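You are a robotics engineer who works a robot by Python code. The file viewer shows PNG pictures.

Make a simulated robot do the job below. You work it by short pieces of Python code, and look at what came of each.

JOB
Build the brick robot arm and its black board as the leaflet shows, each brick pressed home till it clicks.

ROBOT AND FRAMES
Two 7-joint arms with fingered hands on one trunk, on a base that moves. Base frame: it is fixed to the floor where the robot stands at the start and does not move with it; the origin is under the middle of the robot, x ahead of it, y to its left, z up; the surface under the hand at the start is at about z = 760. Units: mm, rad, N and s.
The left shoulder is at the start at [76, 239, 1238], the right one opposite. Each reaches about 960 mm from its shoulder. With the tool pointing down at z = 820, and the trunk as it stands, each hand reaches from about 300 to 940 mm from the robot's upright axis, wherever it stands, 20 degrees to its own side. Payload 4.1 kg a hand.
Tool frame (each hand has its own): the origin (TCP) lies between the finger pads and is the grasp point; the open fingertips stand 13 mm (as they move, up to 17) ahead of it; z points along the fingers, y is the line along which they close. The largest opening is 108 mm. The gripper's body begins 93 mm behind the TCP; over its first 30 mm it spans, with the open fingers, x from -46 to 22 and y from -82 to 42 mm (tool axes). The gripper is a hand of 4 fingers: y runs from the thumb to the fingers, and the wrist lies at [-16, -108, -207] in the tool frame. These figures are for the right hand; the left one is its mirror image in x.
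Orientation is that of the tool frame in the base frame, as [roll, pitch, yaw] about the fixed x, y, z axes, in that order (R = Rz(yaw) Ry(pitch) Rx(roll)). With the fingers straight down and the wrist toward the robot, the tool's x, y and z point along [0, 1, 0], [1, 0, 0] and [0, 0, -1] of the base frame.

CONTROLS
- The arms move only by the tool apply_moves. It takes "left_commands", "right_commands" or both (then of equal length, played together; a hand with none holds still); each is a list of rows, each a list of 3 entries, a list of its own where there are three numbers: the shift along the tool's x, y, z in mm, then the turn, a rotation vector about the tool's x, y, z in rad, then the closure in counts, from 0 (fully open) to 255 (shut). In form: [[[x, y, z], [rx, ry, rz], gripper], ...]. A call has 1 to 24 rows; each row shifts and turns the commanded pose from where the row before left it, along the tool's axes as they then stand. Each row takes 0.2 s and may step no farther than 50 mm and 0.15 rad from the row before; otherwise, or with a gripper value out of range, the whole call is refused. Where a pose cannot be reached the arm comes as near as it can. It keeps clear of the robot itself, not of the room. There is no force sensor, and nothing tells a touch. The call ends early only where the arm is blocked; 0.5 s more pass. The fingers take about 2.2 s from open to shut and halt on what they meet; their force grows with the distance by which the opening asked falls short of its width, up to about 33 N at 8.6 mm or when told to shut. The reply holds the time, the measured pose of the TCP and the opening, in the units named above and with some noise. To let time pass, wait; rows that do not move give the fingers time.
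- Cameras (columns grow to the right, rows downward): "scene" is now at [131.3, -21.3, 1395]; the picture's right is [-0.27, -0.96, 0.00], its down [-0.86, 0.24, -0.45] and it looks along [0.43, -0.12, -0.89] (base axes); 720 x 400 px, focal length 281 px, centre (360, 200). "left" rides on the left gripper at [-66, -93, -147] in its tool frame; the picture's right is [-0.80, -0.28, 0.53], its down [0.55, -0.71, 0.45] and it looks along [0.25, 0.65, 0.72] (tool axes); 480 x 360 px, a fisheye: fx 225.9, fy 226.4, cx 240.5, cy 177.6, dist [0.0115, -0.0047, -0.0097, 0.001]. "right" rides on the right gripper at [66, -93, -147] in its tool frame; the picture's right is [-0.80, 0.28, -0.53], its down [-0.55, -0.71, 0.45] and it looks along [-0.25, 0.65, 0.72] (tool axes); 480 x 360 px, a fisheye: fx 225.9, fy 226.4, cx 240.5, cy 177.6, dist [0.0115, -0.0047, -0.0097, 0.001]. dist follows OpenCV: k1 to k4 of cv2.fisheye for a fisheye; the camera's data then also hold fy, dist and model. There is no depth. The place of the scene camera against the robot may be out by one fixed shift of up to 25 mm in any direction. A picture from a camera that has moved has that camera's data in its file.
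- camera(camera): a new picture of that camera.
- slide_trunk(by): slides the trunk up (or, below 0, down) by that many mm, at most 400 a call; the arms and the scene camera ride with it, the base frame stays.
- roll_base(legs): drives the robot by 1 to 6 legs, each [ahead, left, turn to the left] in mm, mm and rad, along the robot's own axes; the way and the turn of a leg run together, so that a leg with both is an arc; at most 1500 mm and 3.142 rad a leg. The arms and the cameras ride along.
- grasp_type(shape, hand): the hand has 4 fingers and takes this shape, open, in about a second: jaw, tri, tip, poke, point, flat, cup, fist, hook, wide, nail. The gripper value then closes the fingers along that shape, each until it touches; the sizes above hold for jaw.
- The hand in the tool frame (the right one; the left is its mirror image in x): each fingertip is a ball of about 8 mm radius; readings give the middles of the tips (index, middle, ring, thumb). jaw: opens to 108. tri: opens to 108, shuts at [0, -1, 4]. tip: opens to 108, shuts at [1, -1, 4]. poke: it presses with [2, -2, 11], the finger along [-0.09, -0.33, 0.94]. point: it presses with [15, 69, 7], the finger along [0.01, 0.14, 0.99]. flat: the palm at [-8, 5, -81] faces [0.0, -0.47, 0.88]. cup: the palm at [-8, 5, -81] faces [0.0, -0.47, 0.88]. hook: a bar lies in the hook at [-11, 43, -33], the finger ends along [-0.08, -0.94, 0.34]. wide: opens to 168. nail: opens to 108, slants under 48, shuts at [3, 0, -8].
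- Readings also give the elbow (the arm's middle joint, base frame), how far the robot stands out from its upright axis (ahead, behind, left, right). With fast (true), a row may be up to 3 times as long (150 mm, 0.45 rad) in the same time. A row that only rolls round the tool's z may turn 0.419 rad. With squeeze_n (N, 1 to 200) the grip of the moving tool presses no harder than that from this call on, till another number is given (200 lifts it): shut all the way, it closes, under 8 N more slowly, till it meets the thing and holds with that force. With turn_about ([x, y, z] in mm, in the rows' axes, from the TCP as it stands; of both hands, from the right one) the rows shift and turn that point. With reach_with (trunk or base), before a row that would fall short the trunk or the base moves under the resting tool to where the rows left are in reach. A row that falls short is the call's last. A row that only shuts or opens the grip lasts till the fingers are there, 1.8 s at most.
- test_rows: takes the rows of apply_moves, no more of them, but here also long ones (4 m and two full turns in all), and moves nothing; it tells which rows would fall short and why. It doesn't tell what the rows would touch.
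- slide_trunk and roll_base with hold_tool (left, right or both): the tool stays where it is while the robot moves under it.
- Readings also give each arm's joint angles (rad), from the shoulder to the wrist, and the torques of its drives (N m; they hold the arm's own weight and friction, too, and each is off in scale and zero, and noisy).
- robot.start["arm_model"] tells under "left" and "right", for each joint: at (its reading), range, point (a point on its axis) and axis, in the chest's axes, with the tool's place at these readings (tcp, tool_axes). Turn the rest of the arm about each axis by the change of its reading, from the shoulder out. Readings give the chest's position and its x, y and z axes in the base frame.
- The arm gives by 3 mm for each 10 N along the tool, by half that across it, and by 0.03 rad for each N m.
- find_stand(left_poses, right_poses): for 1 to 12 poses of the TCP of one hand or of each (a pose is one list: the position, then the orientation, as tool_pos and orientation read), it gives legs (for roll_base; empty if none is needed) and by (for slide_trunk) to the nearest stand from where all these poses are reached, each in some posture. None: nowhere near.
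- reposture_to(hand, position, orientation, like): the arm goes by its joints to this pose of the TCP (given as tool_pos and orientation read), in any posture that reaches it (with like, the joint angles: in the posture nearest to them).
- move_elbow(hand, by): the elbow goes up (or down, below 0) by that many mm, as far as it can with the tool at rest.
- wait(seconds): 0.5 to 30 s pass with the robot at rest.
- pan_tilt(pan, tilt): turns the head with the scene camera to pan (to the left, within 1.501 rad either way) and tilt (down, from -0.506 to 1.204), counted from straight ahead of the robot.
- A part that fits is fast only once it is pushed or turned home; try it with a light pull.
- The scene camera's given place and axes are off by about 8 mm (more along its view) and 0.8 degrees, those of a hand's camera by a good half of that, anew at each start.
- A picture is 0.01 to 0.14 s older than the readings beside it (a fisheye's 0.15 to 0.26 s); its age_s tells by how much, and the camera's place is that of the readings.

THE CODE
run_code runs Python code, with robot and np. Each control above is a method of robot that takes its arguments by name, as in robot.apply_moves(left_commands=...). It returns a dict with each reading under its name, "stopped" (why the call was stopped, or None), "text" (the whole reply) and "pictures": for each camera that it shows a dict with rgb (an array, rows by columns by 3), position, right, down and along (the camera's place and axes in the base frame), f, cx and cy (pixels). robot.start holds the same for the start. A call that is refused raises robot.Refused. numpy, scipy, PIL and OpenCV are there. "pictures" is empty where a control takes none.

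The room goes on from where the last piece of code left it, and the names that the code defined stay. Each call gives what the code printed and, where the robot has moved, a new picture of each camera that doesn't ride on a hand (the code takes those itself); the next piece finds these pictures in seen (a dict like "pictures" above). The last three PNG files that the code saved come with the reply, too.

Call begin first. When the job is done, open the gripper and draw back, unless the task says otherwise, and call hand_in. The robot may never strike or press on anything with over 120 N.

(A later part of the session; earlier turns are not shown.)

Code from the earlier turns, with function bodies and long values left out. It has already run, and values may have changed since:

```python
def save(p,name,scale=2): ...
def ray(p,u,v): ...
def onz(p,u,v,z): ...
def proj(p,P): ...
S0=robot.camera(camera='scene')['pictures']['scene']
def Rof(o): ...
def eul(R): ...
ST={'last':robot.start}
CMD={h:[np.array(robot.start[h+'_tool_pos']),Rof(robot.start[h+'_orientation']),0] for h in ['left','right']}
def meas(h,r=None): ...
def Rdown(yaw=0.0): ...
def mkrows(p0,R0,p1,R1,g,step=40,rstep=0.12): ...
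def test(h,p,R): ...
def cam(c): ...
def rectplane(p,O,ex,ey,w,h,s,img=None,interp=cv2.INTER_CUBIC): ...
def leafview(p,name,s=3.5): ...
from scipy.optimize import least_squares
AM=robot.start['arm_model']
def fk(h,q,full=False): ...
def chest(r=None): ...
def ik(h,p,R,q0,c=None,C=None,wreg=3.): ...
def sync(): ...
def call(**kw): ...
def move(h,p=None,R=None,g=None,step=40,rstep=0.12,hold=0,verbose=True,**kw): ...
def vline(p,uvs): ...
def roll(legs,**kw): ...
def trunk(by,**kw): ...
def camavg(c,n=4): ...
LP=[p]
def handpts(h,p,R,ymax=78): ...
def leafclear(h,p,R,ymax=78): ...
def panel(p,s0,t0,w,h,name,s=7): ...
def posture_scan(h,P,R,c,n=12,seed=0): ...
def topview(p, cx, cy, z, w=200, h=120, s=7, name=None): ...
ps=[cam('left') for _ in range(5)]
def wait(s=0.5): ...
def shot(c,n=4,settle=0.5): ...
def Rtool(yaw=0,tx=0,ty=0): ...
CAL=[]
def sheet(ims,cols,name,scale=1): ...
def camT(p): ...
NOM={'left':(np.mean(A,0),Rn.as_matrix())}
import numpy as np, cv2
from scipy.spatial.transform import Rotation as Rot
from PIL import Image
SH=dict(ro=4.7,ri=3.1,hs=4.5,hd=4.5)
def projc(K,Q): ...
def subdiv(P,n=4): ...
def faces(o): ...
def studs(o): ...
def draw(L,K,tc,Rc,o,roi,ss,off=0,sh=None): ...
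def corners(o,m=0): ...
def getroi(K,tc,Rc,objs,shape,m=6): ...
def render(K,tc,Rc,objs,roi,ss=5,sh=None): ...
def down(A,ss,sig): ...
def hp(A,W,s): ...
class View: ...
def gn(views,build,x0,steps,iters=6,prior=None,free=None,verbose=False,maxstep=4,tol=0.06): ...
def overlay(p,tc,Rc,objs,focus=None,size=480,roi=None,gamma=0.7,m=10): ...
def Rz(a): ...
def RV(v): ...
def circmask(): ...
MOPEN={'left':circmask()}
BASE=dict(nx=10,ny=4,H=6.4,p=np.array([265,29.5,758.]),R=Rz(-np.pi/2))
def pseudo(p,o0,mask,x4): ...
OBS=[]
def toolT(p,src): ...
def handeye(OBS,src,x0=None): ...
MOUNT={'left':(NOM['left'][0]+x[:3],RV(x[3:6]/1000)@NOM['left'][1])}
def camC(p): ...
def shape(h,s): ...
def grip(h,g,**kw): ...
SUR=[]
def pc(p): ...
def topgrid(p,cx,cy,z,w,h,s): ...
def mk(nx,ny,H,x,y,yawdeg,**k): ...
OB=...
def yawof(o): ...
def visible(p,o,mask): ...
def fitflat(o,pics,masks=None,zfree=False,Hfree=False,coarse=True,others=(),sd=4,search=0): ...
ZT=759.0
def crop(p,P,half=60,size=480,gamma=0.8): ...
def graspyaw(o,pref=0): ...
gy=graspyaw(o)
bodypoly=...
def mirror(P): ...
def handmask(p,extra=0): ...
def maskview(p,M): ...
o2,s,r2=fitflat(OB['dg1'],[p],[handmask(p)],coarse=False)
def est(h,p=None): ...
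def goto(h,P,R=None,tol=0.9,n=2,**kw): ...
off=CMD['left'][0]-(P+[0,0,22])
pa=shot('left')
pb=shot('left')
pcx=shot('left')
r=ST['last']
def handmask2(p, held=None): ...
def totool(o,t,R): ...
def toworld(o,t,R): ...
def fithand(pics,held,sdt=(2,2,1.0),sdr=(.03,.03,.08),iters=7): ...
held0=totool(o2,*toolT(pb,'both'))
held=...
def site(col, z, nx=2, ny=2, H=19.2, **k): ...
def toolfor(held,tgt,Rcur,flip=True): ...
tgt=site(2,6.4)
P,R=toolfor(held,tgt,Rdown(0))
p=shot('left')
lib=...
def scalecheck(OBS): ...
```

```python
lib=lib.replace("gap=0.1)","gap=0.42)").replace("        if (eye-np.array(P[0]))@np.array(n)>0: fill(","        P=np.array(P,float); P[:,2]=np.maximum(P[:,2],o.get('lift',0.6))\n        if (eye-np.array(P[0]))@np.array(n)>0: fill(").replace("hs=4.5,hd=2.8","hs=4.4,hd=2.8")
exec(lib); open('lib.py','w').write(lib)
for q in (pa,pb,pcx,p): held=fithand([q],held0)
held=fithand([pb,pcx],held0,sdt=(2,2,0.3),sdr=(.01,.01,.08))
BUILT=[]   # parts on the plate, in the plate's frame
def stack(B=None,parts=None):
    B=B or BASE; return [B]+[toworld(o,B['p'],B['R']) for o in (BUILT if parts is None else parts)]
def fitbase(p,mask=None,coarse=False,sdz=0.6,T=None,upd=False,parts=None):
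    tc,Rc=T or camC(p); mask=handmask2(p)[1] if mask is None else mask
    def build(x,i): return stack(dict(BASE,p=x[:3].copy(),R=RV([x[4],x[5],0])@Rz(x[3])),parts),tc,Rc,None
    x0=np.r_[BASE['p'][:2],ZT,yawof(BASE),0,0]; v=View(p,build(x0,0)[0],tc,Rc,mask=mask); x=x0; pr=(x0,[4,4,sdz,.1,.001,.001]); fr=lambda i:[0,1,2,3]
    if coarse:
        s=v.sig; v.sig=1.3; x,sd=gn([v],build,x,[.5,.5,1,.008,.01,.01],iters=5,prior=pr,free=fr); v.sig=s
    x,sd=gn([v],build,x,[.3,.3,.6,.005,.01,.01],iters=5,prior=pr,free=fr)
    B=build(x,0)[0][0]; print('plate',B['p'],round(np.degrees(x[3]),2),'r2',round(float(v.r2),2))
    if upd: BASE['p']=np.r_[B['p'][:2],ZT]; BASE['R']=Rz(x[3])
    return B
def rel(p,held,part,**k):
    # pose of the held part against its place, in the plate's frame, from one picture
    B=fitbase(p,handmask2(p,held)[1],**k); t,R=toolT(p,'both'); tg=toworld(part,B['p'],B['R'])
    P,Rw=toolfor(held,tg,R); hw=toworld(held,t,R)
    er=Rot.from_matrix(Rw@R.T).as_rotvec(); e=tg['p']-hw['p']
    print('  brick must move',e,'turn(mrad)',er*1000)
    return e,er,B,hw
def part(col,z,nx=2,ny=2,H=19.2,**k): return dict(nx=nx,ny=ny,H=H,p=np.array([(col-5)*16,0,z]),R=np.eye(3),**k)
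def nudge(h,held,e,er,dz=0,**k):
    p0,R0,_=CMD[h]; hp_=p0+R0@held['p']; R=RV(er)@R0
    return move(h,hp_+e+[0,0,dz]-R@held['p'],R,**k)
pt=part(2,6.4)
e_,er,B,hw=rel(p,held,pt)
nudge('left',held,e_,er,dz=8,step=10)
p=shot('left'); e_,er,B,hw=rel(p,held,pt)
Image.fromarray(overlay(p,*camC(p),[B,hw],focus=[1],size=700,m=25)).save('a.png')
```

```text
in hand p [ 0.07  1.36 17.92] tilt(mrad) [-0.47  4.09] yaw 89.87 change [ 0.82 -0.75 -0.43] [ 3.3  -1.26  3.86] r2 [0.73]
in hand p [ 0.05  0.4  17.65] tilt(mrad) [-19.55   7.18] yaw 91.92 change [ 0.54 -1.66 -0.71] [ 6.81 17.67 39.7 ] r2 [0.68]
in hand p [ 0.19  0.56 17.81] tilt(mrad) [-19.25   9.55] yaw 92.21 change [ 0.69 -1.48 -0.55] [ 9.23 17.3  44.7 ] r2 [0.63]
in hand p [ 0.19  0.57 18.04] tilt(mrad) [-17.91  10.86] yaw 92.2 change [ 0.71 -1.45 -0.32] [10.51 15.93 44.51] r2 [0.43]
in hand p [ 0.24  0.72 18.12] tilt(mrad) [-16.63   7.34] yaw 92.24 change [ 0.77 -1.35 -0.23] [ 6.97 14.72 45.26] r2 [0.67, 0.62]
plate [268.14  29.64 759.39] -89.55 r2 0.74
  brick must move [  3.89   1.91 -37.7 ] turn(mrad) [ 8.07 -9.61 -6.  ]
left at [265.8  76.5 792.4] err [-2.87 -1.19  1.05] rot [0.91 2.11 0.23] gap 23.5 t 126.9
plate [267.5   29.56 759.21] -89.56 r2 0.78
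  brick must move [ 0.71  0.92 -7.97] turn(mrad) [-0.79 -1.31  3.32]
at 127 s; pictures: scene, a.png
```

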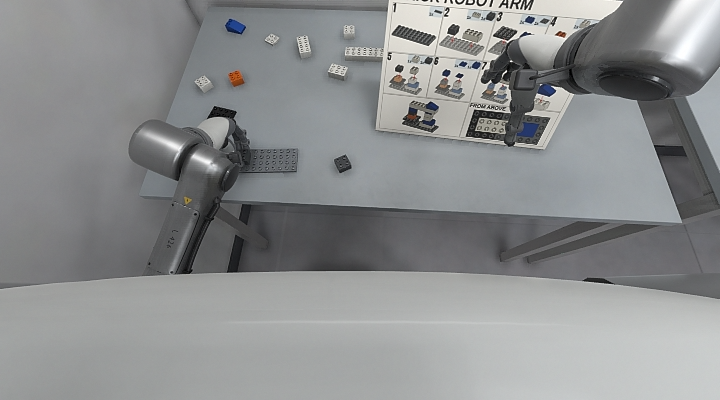

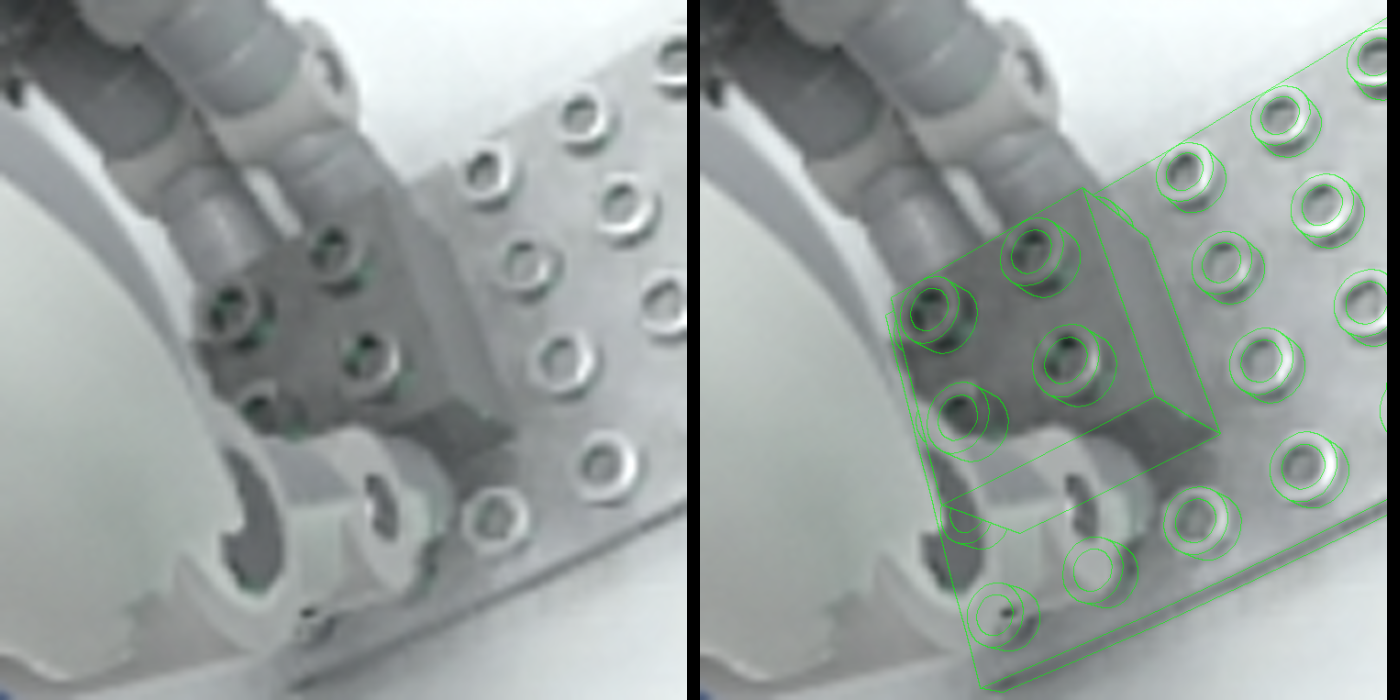

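```python
nudge('left',held,e_,er*0.5,dz=6,step=10)
p=shot('left'); e_,er,B,hw=rel(p,held,pt)
nudge('left',held,e_*[.8,.8,1],er*0,dz=4.5,step=10)
ims=[]; zc=4.5
for i in range(5):
    p=shot('left'); print('cmd height',zc,'torques',ST['last']['left_joint torques']); h2=fithand([p],held,sdt=(1,1,.7)); e_,er,B,hw=rel(p,h2,pt); ims.append(crop(p,hw['p']+[0,0,8],45,450))
    if i<4: move('left',CMD['left'][0]-[0,0,2]); zc-=2
sheet(ims,3,'a.png')
```

```text
left at [268.2  78.4 790.8] err [-1.17 -0.21  1.42] rot [-0.6   0.68 -1.4 ] gap 23.5 t 128.3
plate [268.28  30.09 759.49] -89.5 r2 0.78
  brick must move [-0.28 -0.63 -6.33] turn(mrad) [-0.61 -1.79  3.81]
left at [266.5  76.8 788.7] err [-2.64 -1.31  1.16] rot [-0.6   0.68 -1.4 ] gap 23.5 t 129.5
cmd height 4.5 torques [6.05, 5.83, 2.68, 6.33, -0.87, 0.86, 0.21]
in hand p [ 0.09  0.09 17.46] tilt(mrad) [-27.57  13.1 ] yaw 91.79 change [-0.29 -0.55 -0.66] [ 5.59 11.03 -7.71] r2 [0.5]
plate [267.39  28.89 759.97] -89.55 r2 0.78
  brick must move [ 0.49  0.28 -4.8 ] turn(mrad) [-11.35  -8.82  -4.21]
left at [266.7  76.3 786.6] err [-2.44 -1.81  1.06] rot [ 0.44 -0.27 -2.38] gap 23.5 t 130.7
cmd height 2.5 torques [5.08, 5.36, 2.24, 5.0, -0.77, 0.22, 0.04]
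in hand p [ 0.18  0.39 17.74] tilt(mrad) [-24.31   8.94] yaw 91.77 change [-0.16 -0.31 -0.38] [ 1.43  7.75 -8.14] r2 [0.47]
plate [268.06  28.92 759.24] -89.68 r2 0.78
  brick must move [ 0.22  0.56 -3.74] turn(mrad) [-9.07 -1.54 -5.95]
left at [266.8  76.1 786.3] err [-2.34 -2.01  2.76] rot [ 0.53 -2.27 -2.35] gap 23.4 t 131.9
cmd height 0.5 torques [4.27, 4.04, 1.09, 3.91, -0.16, 0.09, 0.09]
in hand p [ 0.32  0.15 17.34] tilt(mrad) [-22.27  16.82] yaw 91.54 change [ 0.   -0.44 -0.78] [  9.24   5.8  -12.12] r2 [0.51]
plate [268.03  28.93 759.18] -89.71 r2 0.78
  brick must move [ 0.41  0.64 -3.96] turn(mrad) [ -8.08  -9.   -10.4 ]
left at [266.9  76.1 786.2] err [-2.24 -2.01  4.66] rot [ 0.53 -2.27 -2.35] gap 23.4 t 133.1
cmd height -1.5 torques [3.93, 4.57, 1.64, 2.91, -0.25, -0.08, -0.02]
in hand p [ 0.29  0.14 17.09] tilt(mrad) [-26.37  14.12] yaw 91.46 change [-0.08 -0.48 -1.03] [  6.49   9.89 -13.5 ] r2 [0.49]
plate [268.01  28.83 759.26] -89.69 r2 0.78
  brick must move [ 0.3   0.58 -4.  ] turn(mrad) [-11.12  -5.04 -11.54]
left at [268.2  76.5 786.6] err [-0.94 -1.61  7.06] rot [ 0.57 -3.27 -3.34] gap 23.5 t 134.3
cmd height -3.5 torques [3.37, 5.21, 1.01, 3.42, -0.29, 0.02, 0.02]
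in hand p [ 0.02 -0.04 16.98] tilt(mrad) [-16.23  18.57] yaw 91.57 change [-0.21 -0.61 -1.14] [ 11.03  -0.25 -11.68] r2 [0.55]
plate [268.18  28.85 759.19] -89.44 r2 0.79
  brick must move [-0.04  0.04 -1.06] turn(mrad) [  0.08 -11.28  -3.75]
at 135 s; pictures: scene, a.png
```

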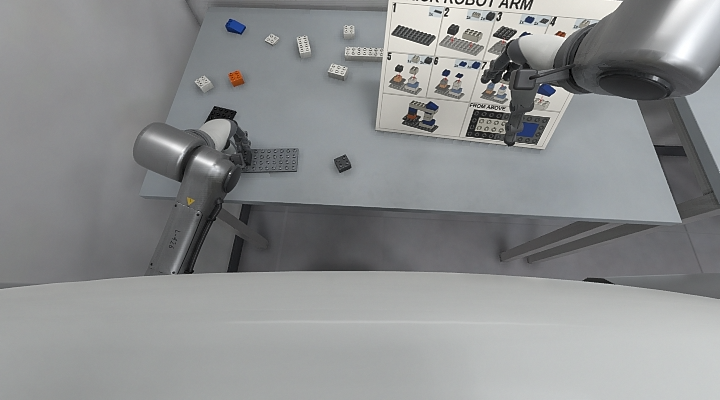

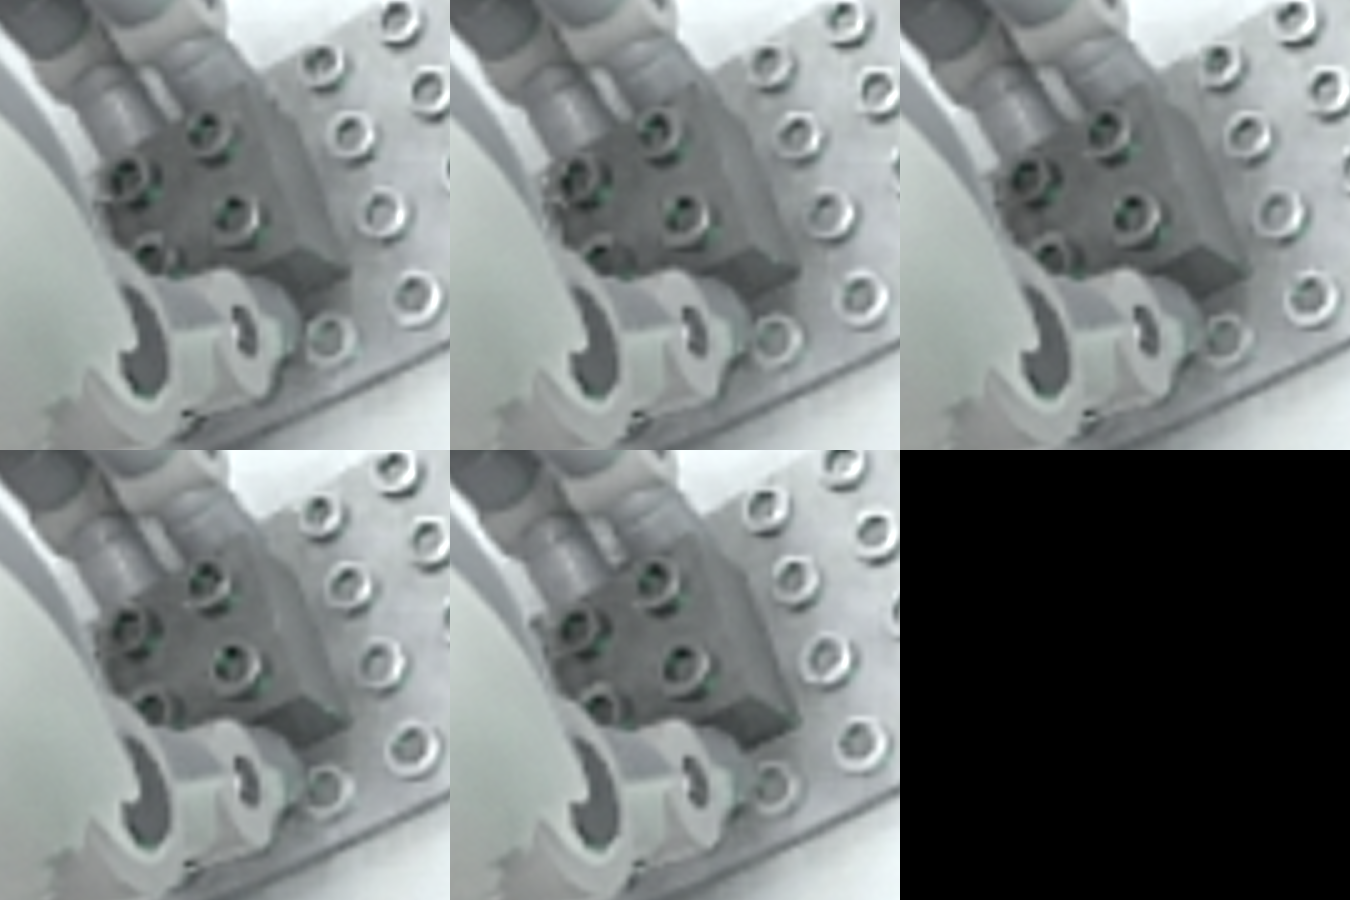

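```python
print(ST['last']['left_tool_pos'])
for i in range(3):
    move('left',CMD['left'][0]-[0,0,2]); zc-=2
    p=shot('left'); print('cmd height',zc,ST['last']['left_tool_pos'],'torques',ST['last']['left_joint torques']); h2=fithand([p],held,sdt=(1,1,.7)); e_,er,B,hw=rel(p,h2,pt)
move('left',CMD['left'][0]+[0,0,-zc],step=5)
p=shot('left'); print(ST['last']['left_tool_pos'],ST['last']['left_joint torques'])
grip('left',150)
move('left',CMD['left'][0]+[0,0,45],step=15)
p=shot('left'); save(p,'b.png')
B=fitbase(p,parts=[pt],upd=True)
o3,s,r2=fitflat(toworld(pt,B['p'],B['R']),[p],[handmask2(p)[1]],zfree=True,coarse=False,others=[B]); print(totool(o3,B['p'],B['R'])['p'],pt['p'],r2)
Image.fromarray(overlay(p,*camC(p),stack(B,[pt]),focus=[1],size=700,m=25)).save('a.png')
```

```text
[268.1, 77.3, 783.1]
left at [268.1  77.3 782.8] err [-1.04 -0.81  5.26] rot [ 0.53 -2.27 -4.35] gap 23.5 t 135.5
cmd height -5.5 [268.1, 77.3, 782.8] torques [3.35, 4.71, 1.4, 3.04, -0.17, -0.29, 0.0]
in hand p [ 0.04 -0.16 16.8 ] tilt(mrad) [-19.47  18.91] yaw 91.49 change [-0.23 -0.72 -1.32] [ 11.33   3.01 -13.17] r2 [0.54]
plate [268.21  28.86 759.25] -89.41 r2 0.79
  brick must move [ 0.08  0.04 -0.88] turn(mrad) [ -3.12 -11.67  -4.83]
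left at [268.2  77.2 782.6] err [-0.94 -0.91  7.06] rot [ 0.53 -2.27 -4.35] gap 23.8 t 136.7
cmd height -7.5 [268.2, 77.2, 782.6] torques [1.76, 3.99, 0.61, 1.12, 0.16, -0.56, -0.06]
in hand p [ 0.18  0.12 17.17] tilt(mrad) [-17.18  15.4 ] yaw 91.55 change [-0.07 -0.49 -0.95] [  7.85   0.69 -12.17] r2 [0.5]
plate [268.23  28.82 759.24] -89.43 r2 0.79
  brick must move [-0.29 -0.09 -0.37] turn(mrad) [-0.92 -6.62 -4.29]
left at [268.7  77.2 783.3] err [-0.44 -0.91  9.76] rot [ 1.57 -3.22 -1.34] gap 23.9 t 137.9
cmd height -9.5 [268.7, 77.3, 783.3] torques [0.78, 3.6, -0.53, -0.47, 0.46, -0.96, -0.1]
in hand p [ 0.19  0.28 17.54] tilt(mrad) [-16.99  15.34] yaw 91.97 change [-0.05 -0.33 -0.58] [ 7.92  0.42 -4.78] r2 [0.49]
plate [268.7   28.57 759.2 ] -89.32 r2 0.8
  brick must move [-0.49 -0.24 -0.08] turn(mrad) [-0.09 -6.28  0.54]
left at [268.7  77.7 783.6] err [-0.44 -0.41  0.56] rot [-0.65  1.68 -3.41] gap 23.9 t 139.5
[267.7, 77.4, 783.6] [5.4, 5.64, 2.3, 5.53, -0.78, 0.48, 0.12]
left at [267.   77.5 826.7] err [-2.14 -0.61 -1.34] rot [ 1.35  1.77 -3.41] gap 46.8 t 142.8
plate [266.33  29.23 759.34] -89.78 r2 0.66
[-47.63  -0.1    7.29] [-48.    0.    6.4] [0.64]
at 143 s; pictures: scene, b.png, a.png
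```

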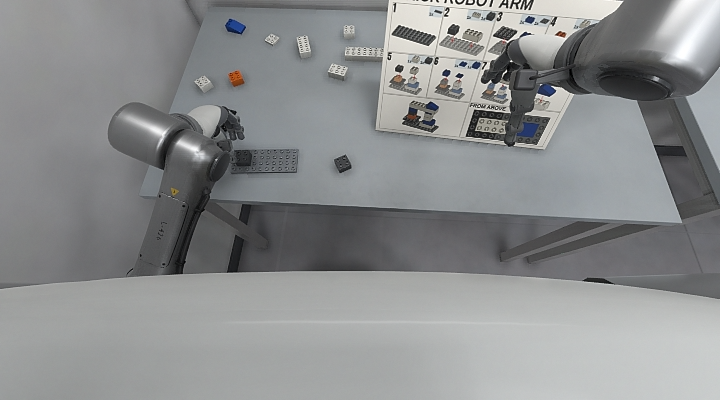

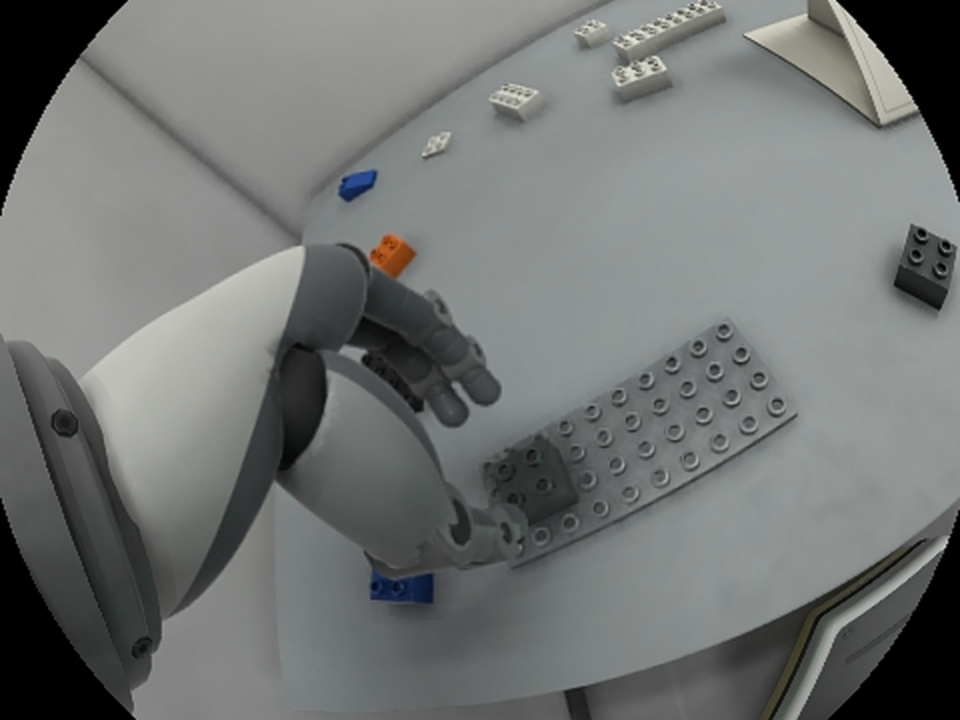

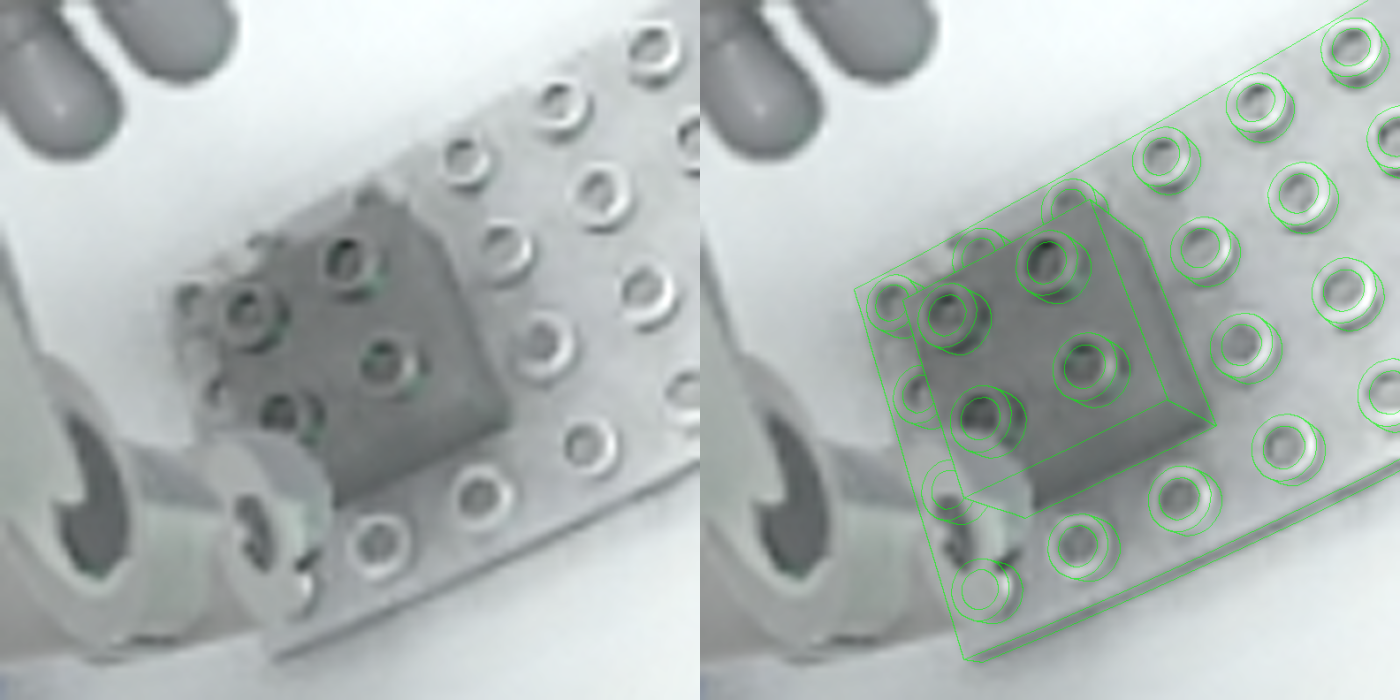

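```python
BUILT.append(pt)
move('left',[330,50,900],Rdown(0))
print(test('right',[280,-480,1170],Rdown(0)))
move('right',[280,-480,1170],Rdown(0))
print(test('right',[560,-560,1170],Rdown(0)))
move('right',[520,-560,1170],Rdown(0))
p=shot('right'); save(p,'a.png'); PR=p
print(ST['last']['text'])
```

```text
left at [331.4  48.7 899.9] err [ 1.4 -1.3 -0.1] rot [ 1.   -0.59  0.2 ] gap 47.0 t 144.5
every row is in reach
right fingertips at the last pose, as now bent (base frame): [[340.0, -472.0, 1167.0], [341.0, -491.0, 1167.0], [341.0, -509.0, 1171.0], [218.0, -488.0, 1168.0]]
right at [ 279.5 -482.4 1170.5] err [-0.5 -2.4  0.5] rot [ 0.   -0.59  2.2 ] gap 107.8 t 145.9
every row is in reach
right fingertips at the last pose, as now bent (base frame): [[620.0, -552.0, 1167.0], [621.0, -571.0, 1167.0], [621.0, -589.0, 1171.0], [498.0, -568.0, 1169.0]]
right at [ 519.3 -559.2 1171.7] err [-0.7  0.8  1.7] rot [ 0.   -0.59  2.2 ] gap 107.8 t 148.5
time_s: 149.0
left_tool_pos: [331.7, 49.0, 897.0]
left_orientation: [3.139, -0.001, 1.571]
left_finger_gap: 47.0
left_shape: tri
left_fingertips: [[-8.8, 30.4, 4.4], [10.4, 30.1, 4.0], [26.5, -7.4, -59.7], [3.1, -31.5, 2.2]]
left_joint angles: [0.211, 0.36, -0.305, 2.29, 0.147, -1.756, 0.511]
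left_joint torques: [10.8, 5.63, 3.23, 5.11, -0.78, 0.85, 0.15]
left_elbow: [-18.1, 166.4, 888.1]
right_tool_pos: [519.7, -559.3, 1171.4]
right_orientation: [3.14, 0.0, 1.573]
right_finger_gap: 107.8
right_shape: jaw
right_fingertips: [[8.7, 60.4, 3.8], [-9.9, 61.5, 4.2], [-28.4, 62.4, 0.1], [-7.0, -60.9, 2.2]]
right_joint angles: [1.087, 1.1, -0.424, 1.377, -2.037, 1.51, -2.822]
right_joint torques: [22.76, 10.74, 9.06, 1.48, 0.83, -0.79, 0.16]
right_elbow: [145.4, -713.5, 1224.7]
trunk travel left (down, up): [-740.0, 200.0]
robot x, y, heading: [-199.8, -194.9, 0.007]
stands out: [802.0, 289.0, 434.0, 601.0]
chest position: [-196.6, -195.5, 1234.9]
chest axes: [[1.0, 0.0032, -0.0037], [-0.0032, 1.0, 0.0008], [0.0037, -0.0008, 1.0]]
head pan, tilt: [-0.002, 1.201]
at 149 s; pictures: scene, a.png
```

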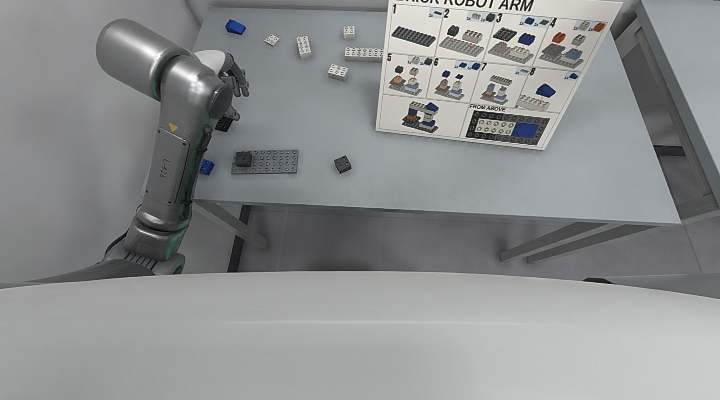

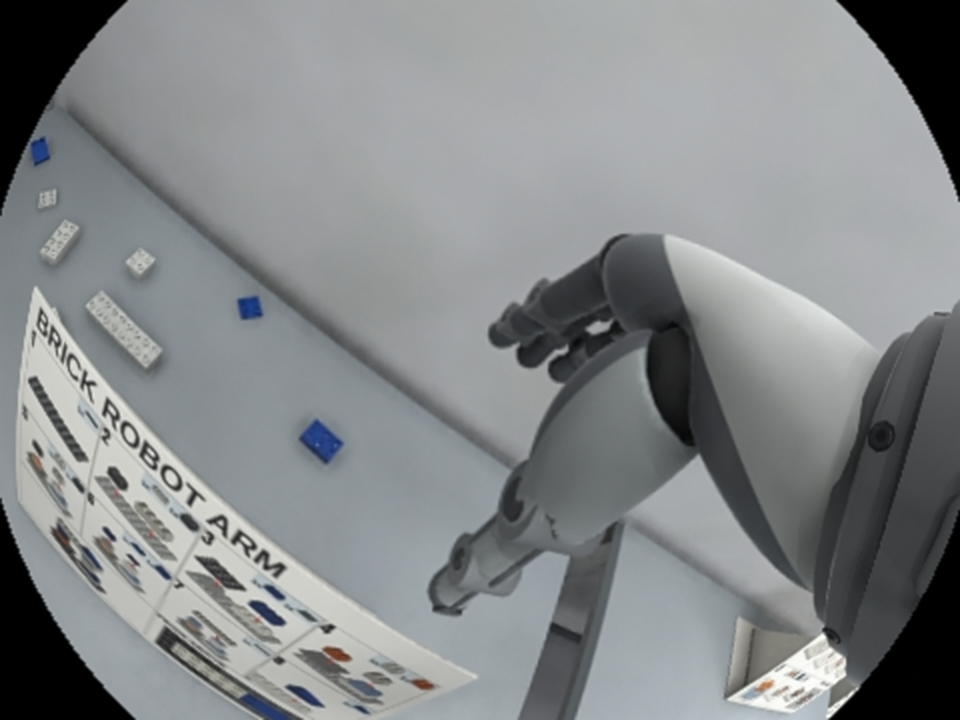

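```python
def tri(obs):
    A=np.zeros((3,3)); bb=np.zeros(3)
    for p,u,v in obs:
        d=ray(p,u,v); M=np.eye(3)-np.outer(d,d); A+=M; bb+=M@p['position']
    P=np.linalg.solve(A,bb); return P,[np.linalg.norm(np.cross(P-p['position'],ray(p,u,v))) for p,u,v in obs]
print('TL',tri([(S0,1074/2.5,210/2.5),(PR,36/2,287/2)]))
print('TR',tri([(S0,1626/2.5,158/2.5),(PR,478/2,678/2),(LP[1],759/2,152/2)]))
print('b23',onz(PR,321/2,441/2,772))
print('foot',onz(pc(CAL[0]),374,32,760),onz(pc(CAL[0]),454,92,760))
for u,v in [(70,108),(280,290),(500,462)]: print('table back',onz(PR,u/2,v/2,760))
P=onz(PR,321/2,441/2,772)
o=mk(3,2,19.2,P[0],P[1],-90)
o2,s,r2=fitflat(o,[PR],[None],sd=8); print(o2['p'],np.degrees(yawof(o2)),r2); OB['b23']=o2
for k in ['bpl','w28']:
    o3,s,r2=fitflat(OB[k],[PR],[None],sd=10); print(k,o3['p']-OB[k]['p'],r2)
Image.fromarray(overlay(PR,*camC(PR),[o2],size=400)).save('a.png')
```

```text
TL (array([ 508.05, -262.1 , 1022.52]), [np.float64(3.267138760243195), np.float64(3.267264911426393)])
TR (array([ 438.81, -682.36, 1030.47]), [np.float64(4.235543984744423), np.float64(1.9859397243418813), np.float64(2.912139026503428)])
b23 [ 645.32 -526.15  772.  ]
foot [ 537.91 -274.82  760.  ] [ 352.91 -250.15  760.  ]
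table back [855.01 253.94 760.  ]
table back [ 811.66 -357.56  760.  ]
table back [ 769.61 -781.69  760.  ]
[ 646.13 -525.09  759.  ] -100.5300420116429 [0.91]
bpl [3.45 4.24 0.  ] [0.95]
w28 [3.48 3.36 0.  ] [0.77]
at 149 s; pictures: a.png
```

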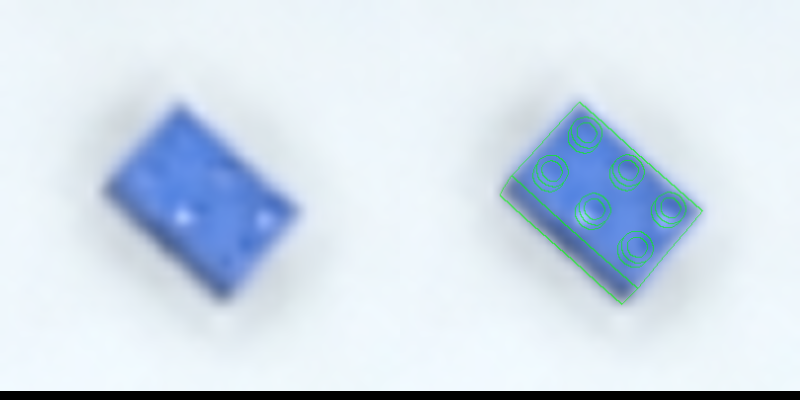

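```python
OB['b23']['p'][:2]-=[3.5,3.8]
move('right',[480,-500,1170],Rdown(0.6))
pr=shot('right',2); pl=shot('left',2)
ST['last']=robot.pan_tilt(pan=0.3,tilt=0.5); ps=shot('scene',2)
ST['last']=robot.pan_tilt(pan=0.0,tilt=1.1)
def azel(p,a0,a1,e0,e1,s=12):
    A,E=np.meshgrid(np.radians(np.arange(a1,a0,-1/s)),np.radians(np.arange(e1,e0,-1/s)))
    D=np.stack([np.cos(A)*np.cos(E),np.sin(A)*np.cos(E),np.sin(E)],-1); uv=proj(p,p['position']+D*1000).astype(np.float32)
    return cv2.remap(p['f32'],uv[...,0],uv[...,1],cv2.INTER_LINEAR)
ims=[];rays=[]
for q,a0 in [(pr,50),(pc(pl),15),(ps,15),(S0 | {'f32':S0['rgb'].astype(np.float32)},15),(pc(SUR[1]),15)]:
    I=azel(q,a0,a0+30,-35,-5); ims.append(np.clip(I*1.4,0,255).astype(np.uint8))
sheet(ims,5,'a.png')
print(pr['position'],pc(pl)['position'],ps['position'],pc(SUR[1])['position'])
```

```text
STOPPED: None ['right hand out of reach, approached as far as the arm can: row 3 (row 3: joint 7 at its end (1 is at the shoulder); short by 11.0 mm and 0.087 rad)']
Traceback (most recent call last):
  File "code31", line 3, in <module>
    move('right',[480,-500,1170],Rdown(0.6))
    ~~~~^^^^^^^^^^^^^^^^^^^^^^^^^^^^^^^^^^^^
  File "code5", line 41, in move
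    CMD[h]=[*meas(h),g]; raise RuntimeError('move fell short at %s'%meas(h)[0])
                         ^^^^^^^^^^^^^^^^^^^^^^^^^^^^^^^^^^^^^^^^^^^^^^^^^^^^^^
RuntimeError: move fell short at [ 500.3 -532.  1171.4]
at 151 s; pictures: scene
```

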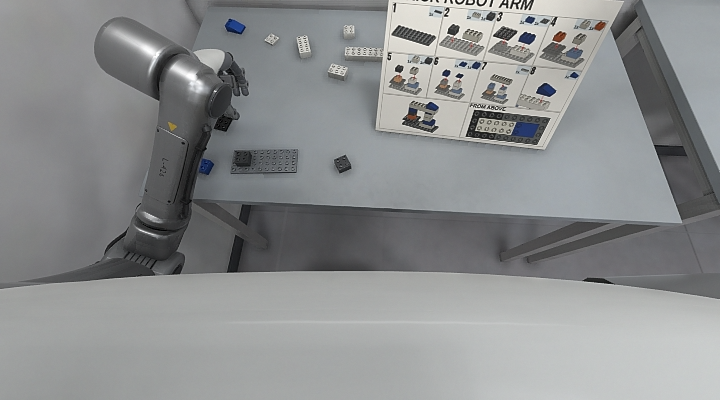

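```python
pr=shot('right',2); pl=shot('left',2)
ST['last']=robot.pan_tilt(pan=0.3,tilt=0.5); ps=shot('scene',2)
ST['last']=robot.pan_tilt(pan=0.0,tilt=1.1)
def azel(p,a0,a1,e0,e1,s=12):
    A,E=np.meshgrid(np.radians(a1-np.arange(360)/s),np.radians(e1-np.arange(360)/s))
    D=np.stack([np.cos(A)*np.cos(E),np.sin(A)*np.cos(E),np.sin(E)],-1); uv=proj(p,p['position']+D*1000).astype(np.float32)
    return cv2.remap(p['f32'],uv[...,0],uv[...,1],cv2.INTER_LINEAR)
ims=[];rays=[]
for q,a0 in [(pr,50),(pc(pl),15),(ps,15),(S0 | {'f32':S0['rgb'].astype(np.float32)},15),(pc(SUR[1]),15)]:
    I=azel(q,a0,a0+30,-35,-5); ims.append(np.clip(I*1.4,0,255).astype(np.uint8))
sheet(ims,5,'a.png')
print(pr['position'],pc(pl)['position'],ps['position'],pc(SUR[1])['position'])
```

```text
[ 394.3 -494.  1320.4] [ 242.98  -17.98 1045.9 ] [ -29.8 -159.1 1452.8] [ 471.75   82.63 1048.39]
at 155 s; pictures: scene, a.png
```

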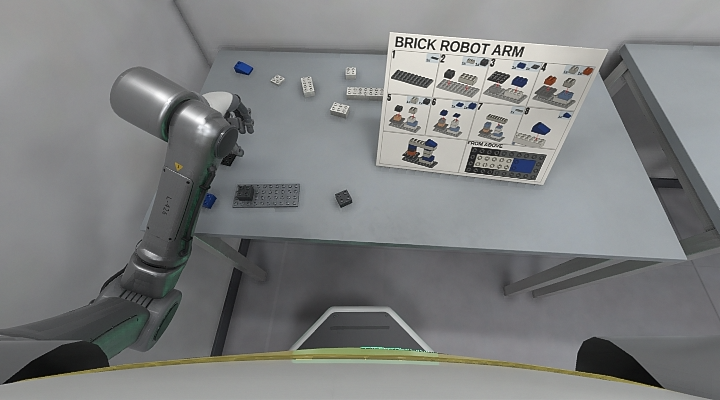

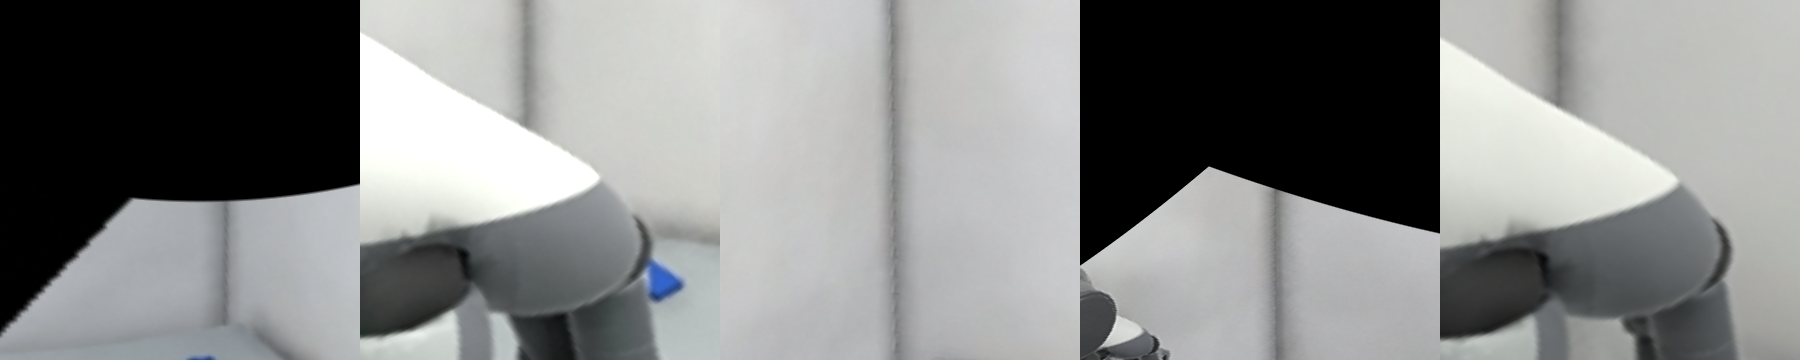

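```python
LBL=np.array([353,-247,760.]); LBR=np.array([292,-672,760.]); LTL=np.array([510,-262,1024.]); LTR=np.array([443,-690,1028.])
uu,vv=np.meshgrid(np.linspace(0,1,30),np.linspace(0,1,22)); uu=uu.ravel()[:,None]; vv=vv.ravel()[:,None]
LEAF=(LBL*(1-uu)+LBR*uu)*(1-vv)+(LTL*(1-uu)+LTR*uu)*vv
LEAF=np.vstack([LEAF,LBL*(1-uu)+LBR*uu+vv*np.array([190,-27,2]), (LBL*(1-uu)+LBR*uu)+np.array([150,-20,0])+vv*np.array([0,0,240])])
from scipy.spatial import cKDTree
LT=cKDTree(LEAF)
def chestfor(bx,by,bh=0,z=1235): return np.array([bx,by,z],float),Rz(bh)
def spheres(h,q,c,C,openw=55):
    p,R,pts=fk(h,q,True); W=lambda x:c+C@x; S=[]
    sh,el,wr=W(pts[1][0]),W(pts[3][0]),W(pts[5][0]); p=W(p); R=C@R; s=1 if h=='right' else -1
    for t in np.linspace(0,1,8): S.append([*(sh+(el-sh)*t),62]); S.append([*(el+(wr-el)*t),55])
    a7=R@np.array([0,-0.607,-0.795])
    for t in np.linspace(-60,110,6): S.append([*(wr+a7*t),44])
    for P,r in [((-12,-45,-125),45),((-12,-10,-95),42),((66,-93,-147),28),((-12,openw-30,-60),30),((0,-openw+15,-45),22),((0,openw-25,-10),16),((0,-openw+25,-10),14)]:
        S.append([*(p+R@(np.array(P)*[s,1,1])),r])
    return np.array(S)
def clearance(h,q,c,C,openw=55):
    S=spheres(h,q,c,C,openw); P=S[:,:3]; r=S[:,3]
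    lf=(LT.query(P)[0]-r).min(); lw=((357+0.063*(861-P[:,0]))-P[:,1]-r).min(); fw=(861+0.063*(P[:,1]-357)-P[:,0]-r).min()
    A=S[:-5]; dx=np.maximum(0,(150+0.05*(A[:,1]-150))-A[:,0]); tb=(np.hypot(dx,np.maximum(A[:,2]-760,0))-A[:,3]).min()
    return dict(leaf=int(lf),lwall=int(lw),fwall=int(fw),table=int(tb))
def now(h): return clearance(h,ST['last'][h+'_joint angles'],*chest())
print(now('left'),now('right'))
def scan(h,P,R,c,C,n=10,seed=1,q0s=()):
    rng=np.random.default_rng(seed); rg=np.array(AM[h]['range']); out=[]
    for i in range(n+len(q0s)):
        q0=np.array(q0s[i]) if i<len(q0s) else rg[:,0]+(rg[:,1]-rg[:,0])*(0.15+0.7*rng.random(7))
        q,err,mg=ik(h,np.array(P,float),R,q0,c,C)
        if err<3 and not any(np.abs(q-o[0]).max()<0.25 for o in out): out.append((q,mg,c+C@fk(h,q,True)[2][3][0],clearance(h,q,c,C)))
    return out
ql=ST['last']['left_joint angles']
for bx,by in [(-80,-200),(-80,-300)]:
  for P,y in [([640.5,-44.7,777],-77),([268,-3,784],0)]:
    print(bx,by,P)
    for o in scan('left',P,Rdown(np.radians(y)),*chestfor(bx,by),n=4,q0s=[ql]): print('   ',o[0],round(o[1],2),o[2],o[3])
```

```text
{'leaf': 294, 'lwall': 183, 'fwall': 458, 'table': 147} {'leaf': 143, 'lwall': 785, 'fwall': 250, 'table': 444}
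-80 -200 [640.5, -44.7, 777]
    [ 0.9   0.54 -0.84  1.09  1.52 -1.06 -0.93] 0.94 [ 311.86  167.53 1056.53] {'leaf': 210, 'lwall': 162, 'fwall': 144, 'table': 70}
    [ 1.09  0.6  -1.54  0.69 -0.7   0.86  1.62] 0.65 [ 338.56  165.83 1107.55] {'leaf': 211, 'lwall': 162, 'fwall': 144, 'table': 69}
    [ 1.32 -0.17  2.09  1.03  2.27  1.46  0.9 ] 0.23 [ 345.47  -76.44 1108.44] {'leaf': 190, 'lwall': 198, 'fwall': 144, 'table': 69}
-80 -200 [268, -3, 784]
    [-0.41  0.19 -0.54  2.4  -0.29 -1.37  0.41] 0.11 [-147.26   89.56  877.2 ] {'leaf': 236, 'lwall': 268, 'fwall': 516, 'table': 76}
    [-0.03  0.82 -1.06  2.43 -0.27 -1.44  1.24] 0.09 [-10.16 301.12 954.2 ] {'leaf': 236, 'lwall': 48, 'fwall': 516, 'table': 76}
-80 -300 [640.5, -44.7, 777]
    [ 0.87  0.64 -0.76  1.    1.61 -1.15 -1.13] 0.86 [ 300.12  103.22 1066.08] {'leaf': 210, 'lwall': 198, 'fwall': 144, 'table': 70}
    [ 1.06  0.69 -1.58  0.6  -0.56  0.97  1.43] 0.57 [ 324.19  100.73 1110.73] {'leaf': 210, 'lwall': 198, 'fwall': 144, 'table': 70}
    [1.25 0.01 2.06 0.94 2.26 1.54 0.84] 0.41 [ 357.29 -105.12 1099.24] {'leaf': 166, 'lwall': 198, 'fwall': 144, 'table': 69}
-80 -300 [268, -3, 784]
    [-0.12  1.17 -0.95  2.42 -0.19 -1.12  1.39] 0.1 [ -30.86  281.75 1061.71] {'leaf': 236, 'lwall': 69, 'fwall': 516, 'table': 76}
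    [ 0.42  1.36 -1.63  2.4  -0.33 -1.12  1.86] 0.11 [  80.14  301.6  1143.76] {'leaf': 236, 'lwall': 42, 'fwall': 516, 'table': 76}
    [-0.42  0.61 -0.42  2.43 -0.02 -1.23  0.64] 0.08 [-148.19  140.41  934.96] {'leaf': 236, 'lwall': 218, 'fwall': 516, 'table': 76}
at 155 s; pictures: none, as the robot has not moved
```

```python
def smove(h,P,R=None,g=None,seg=120,rseg=0.45,minc=25,verbose=True):
    p0,R0,_=CMD[h]; p0=p0.copy(); R0=R0.copy(); P=np.array(P,float); R=R0 if R is None else R
    t=test(h,P,R)
    if 'every row is in reach' not in t: raise RuntimeError(t)
    rv=Rot.from_matrix(R@R0.T).as_rotvec(); n=int(max(1,np.ceil(np.linalg.norm(P-p0)/seg),np.ceil(np.linalg.norm(rv)/rseg)))
    for i in range(1,n+1):
        move(h,p0+(P-p0)*i/n,RV(rv*i/n)@R0,g,verbose=False); c=now(h)
        if min(c.values())<minc: raise RuntimeError('tight: %s at %s'%(c,meas(h)[0]))
    if verbose: print(h,'at',meas(h)[0],c,'q',ST['last'][h+'_joint angles'])
def baseto(x,y,hd=0.0):
    bx,by,bh=ST['last']['robot x, y, heading']; d=Rz(-bh)@np.array([x-bx,y-by,0]); return roll([[float(d[0]),float(d[1]),float(hd-bh)]])
move('right',[380,-530,1170],Rdown(0))
smove('left',[420,0,900],Rdown(0),g=130)
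baseto(-80,-200)
o=OB['w24']; gy=graspyaw(o,-1); print(np.degrees(gy))
smove('left',[600,-40,880],Rdown(gy))
smove('left',[o['p'][0],o['p'][1],815],Rdown(gy))
p=shot('left'); save(p,'a.png')
```

```text
right at [ 380.6 -529.3 1170.8] err [0.6 0.7 0.8] rot [-2.    0.41 -0.8 ] gap 107.8 t 156.4
left at [418.8  -1.2 899.2] {'leaf': 231, 'lwall': 215, 'fwall': 369, 'table': 110} q [0.417, 0.288, -0.363, 2.016, 0.124, -1.696, 0.546]
base [-80.8, -200.6, -0.001] None L [538.0, -11.5, 899.6] R [497.0, -539.4, 1170.8]
-77.18096478161642
left at [600.4 -37.6 880.5] {'leaf': 205, 'lwall': 154, 'fwall': 189, 'table': 176} q [0.717, 0.504, -0.374, 1.531, 1.206, -1.494, -0.707]
left at [641.8 -41.8 814.4] {'leaf': 220, 'lwall': 190, 'fwall': 146, 'table': 111} q [0.791, 0.422, -0.422, 1.201, 1.197, -1.37, -0.906]
at 165 s; pictures: scene, a.png
```

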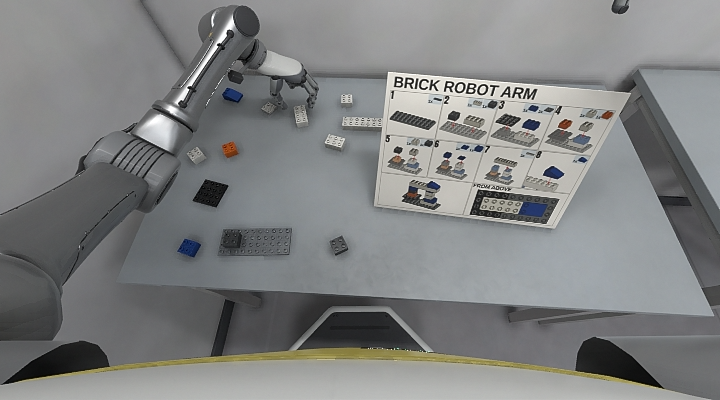

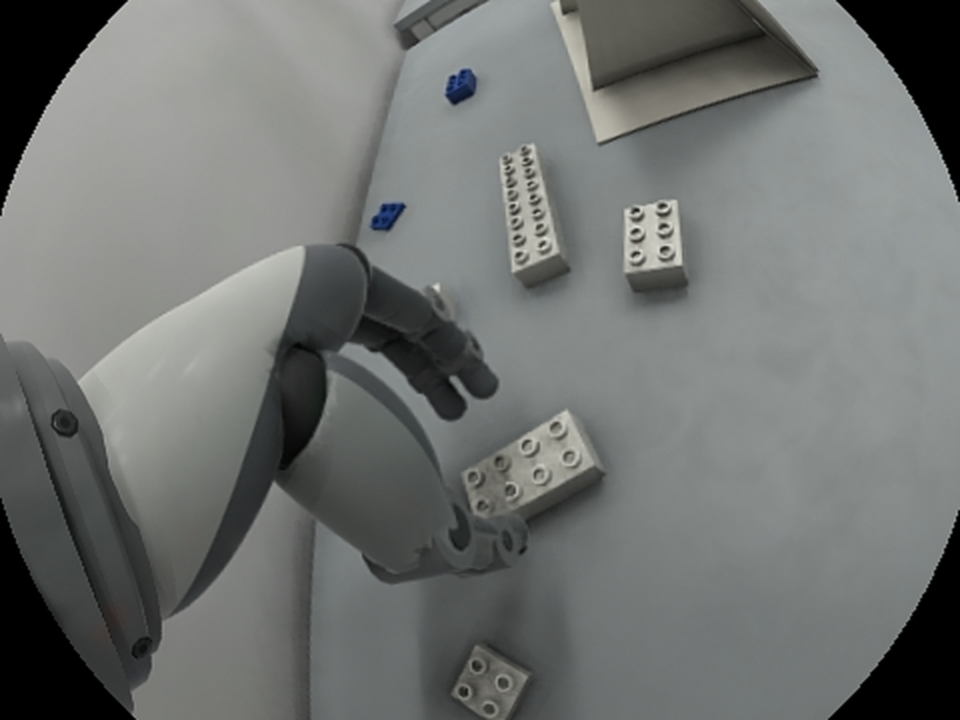

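```python
G={}
def pick(name,gy,hz=14,dx=0,g=255,h='left',zfit=None,lift=40,**kw):
    o=OB[name]; p=shot(h)
    o2,s,r2=fitflat(o,[p],[handmask2(p)[1]],coarse=True); print('seen at',o2['p'],round(np.degrees(yawof(o2)),1),'moved',o2['p']-o['p'],r2)
    assert r2[0]>0.4 and np.linalg.norm(o2['p']-o['p'])<7
    OB[name]=o2; d=(yawof(o2)-gy+np.pi/4)%(np.pi/2)-np.pi/4; gy=gy+d; R=Rdown(gy)
    P=o2['p']+[0,0,hz+4]+R@np.array([dx,0,0])
    goto(h,P+[0,0,22],R); off=CMD[h][0]-(P+[0,0,22])
    move(h,P+off,step=10,verbose=False); pa=shot(h)
    grip(h,g,**kw); pb=shot(h); r=ST['last']; print('gap',r[h+'_finger_gap'],r[h+'_fingertips'])
    move(h,P+off+[0,0,lift],step=8,verbose=False); pl=shot(h); print('gap',ST['last'][h+'_finger_gap'])
    h0=totool(o2,*toolT(pa,'both')); h0b=totool(o2,*toolT(pb,'both')); h0['p']=(h0['p']+h0b['p'])/2; print('expected',h0['p'])
    hb=fithand([pb],h0,sdt=(3,3,.4),sdr=(.008,.008,.1)); hl=fithand([pl],hb,sdt=(1,1,.5),sdr=(.015,.015,.03))
    G.update(pa=pa,pb=pb,pl=pl,h0=h0,hb=hb,held=hl)
    sheet([overlay(q,*MOUNT[h],[o_],size=450) for q,o_ in ((pb,hb),(pl,hl))],2,'a.png')
    return hl
held=pick('w24',gy)
```

```text
seen at [640.97 -43.92 759.  ] 12.9 moved [0.46 0.73 0.  ] [0.77]
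left goto [640.97 -43.92 799.  ] left over [ 0.04 -0.44  0.16] [-4.4   1.7  -0.27] cmd offset [-1.42 -1.74  0.46]
gap 19.6 [[-12.1, 17.2, 5.1], [9.4, 19.4, 3.5], [27.1, -5.9, -67.3], [1.2, -22.6, 3.2]]
gap 20.4
expected [-0.67  0.7  18.2 ]
in hand p [ 0.77  0.46 17.96] tilt(mrad) [ 0.91 -7.55] yaw 2.46 change [ 1.41 -0.28 -0.25] [-3.12  2.3  42.98] r2 [0.3]
in hand p [ 1.06 -1.81 18.02] tilt(mrad) [-17.94  -3.  ] yaw -0.64 change [ 0.04 -2.22  0.07] [  4.09  18.56 -54.27] r2 [0.72]
at 174 s; pictures: scene, a.png
```

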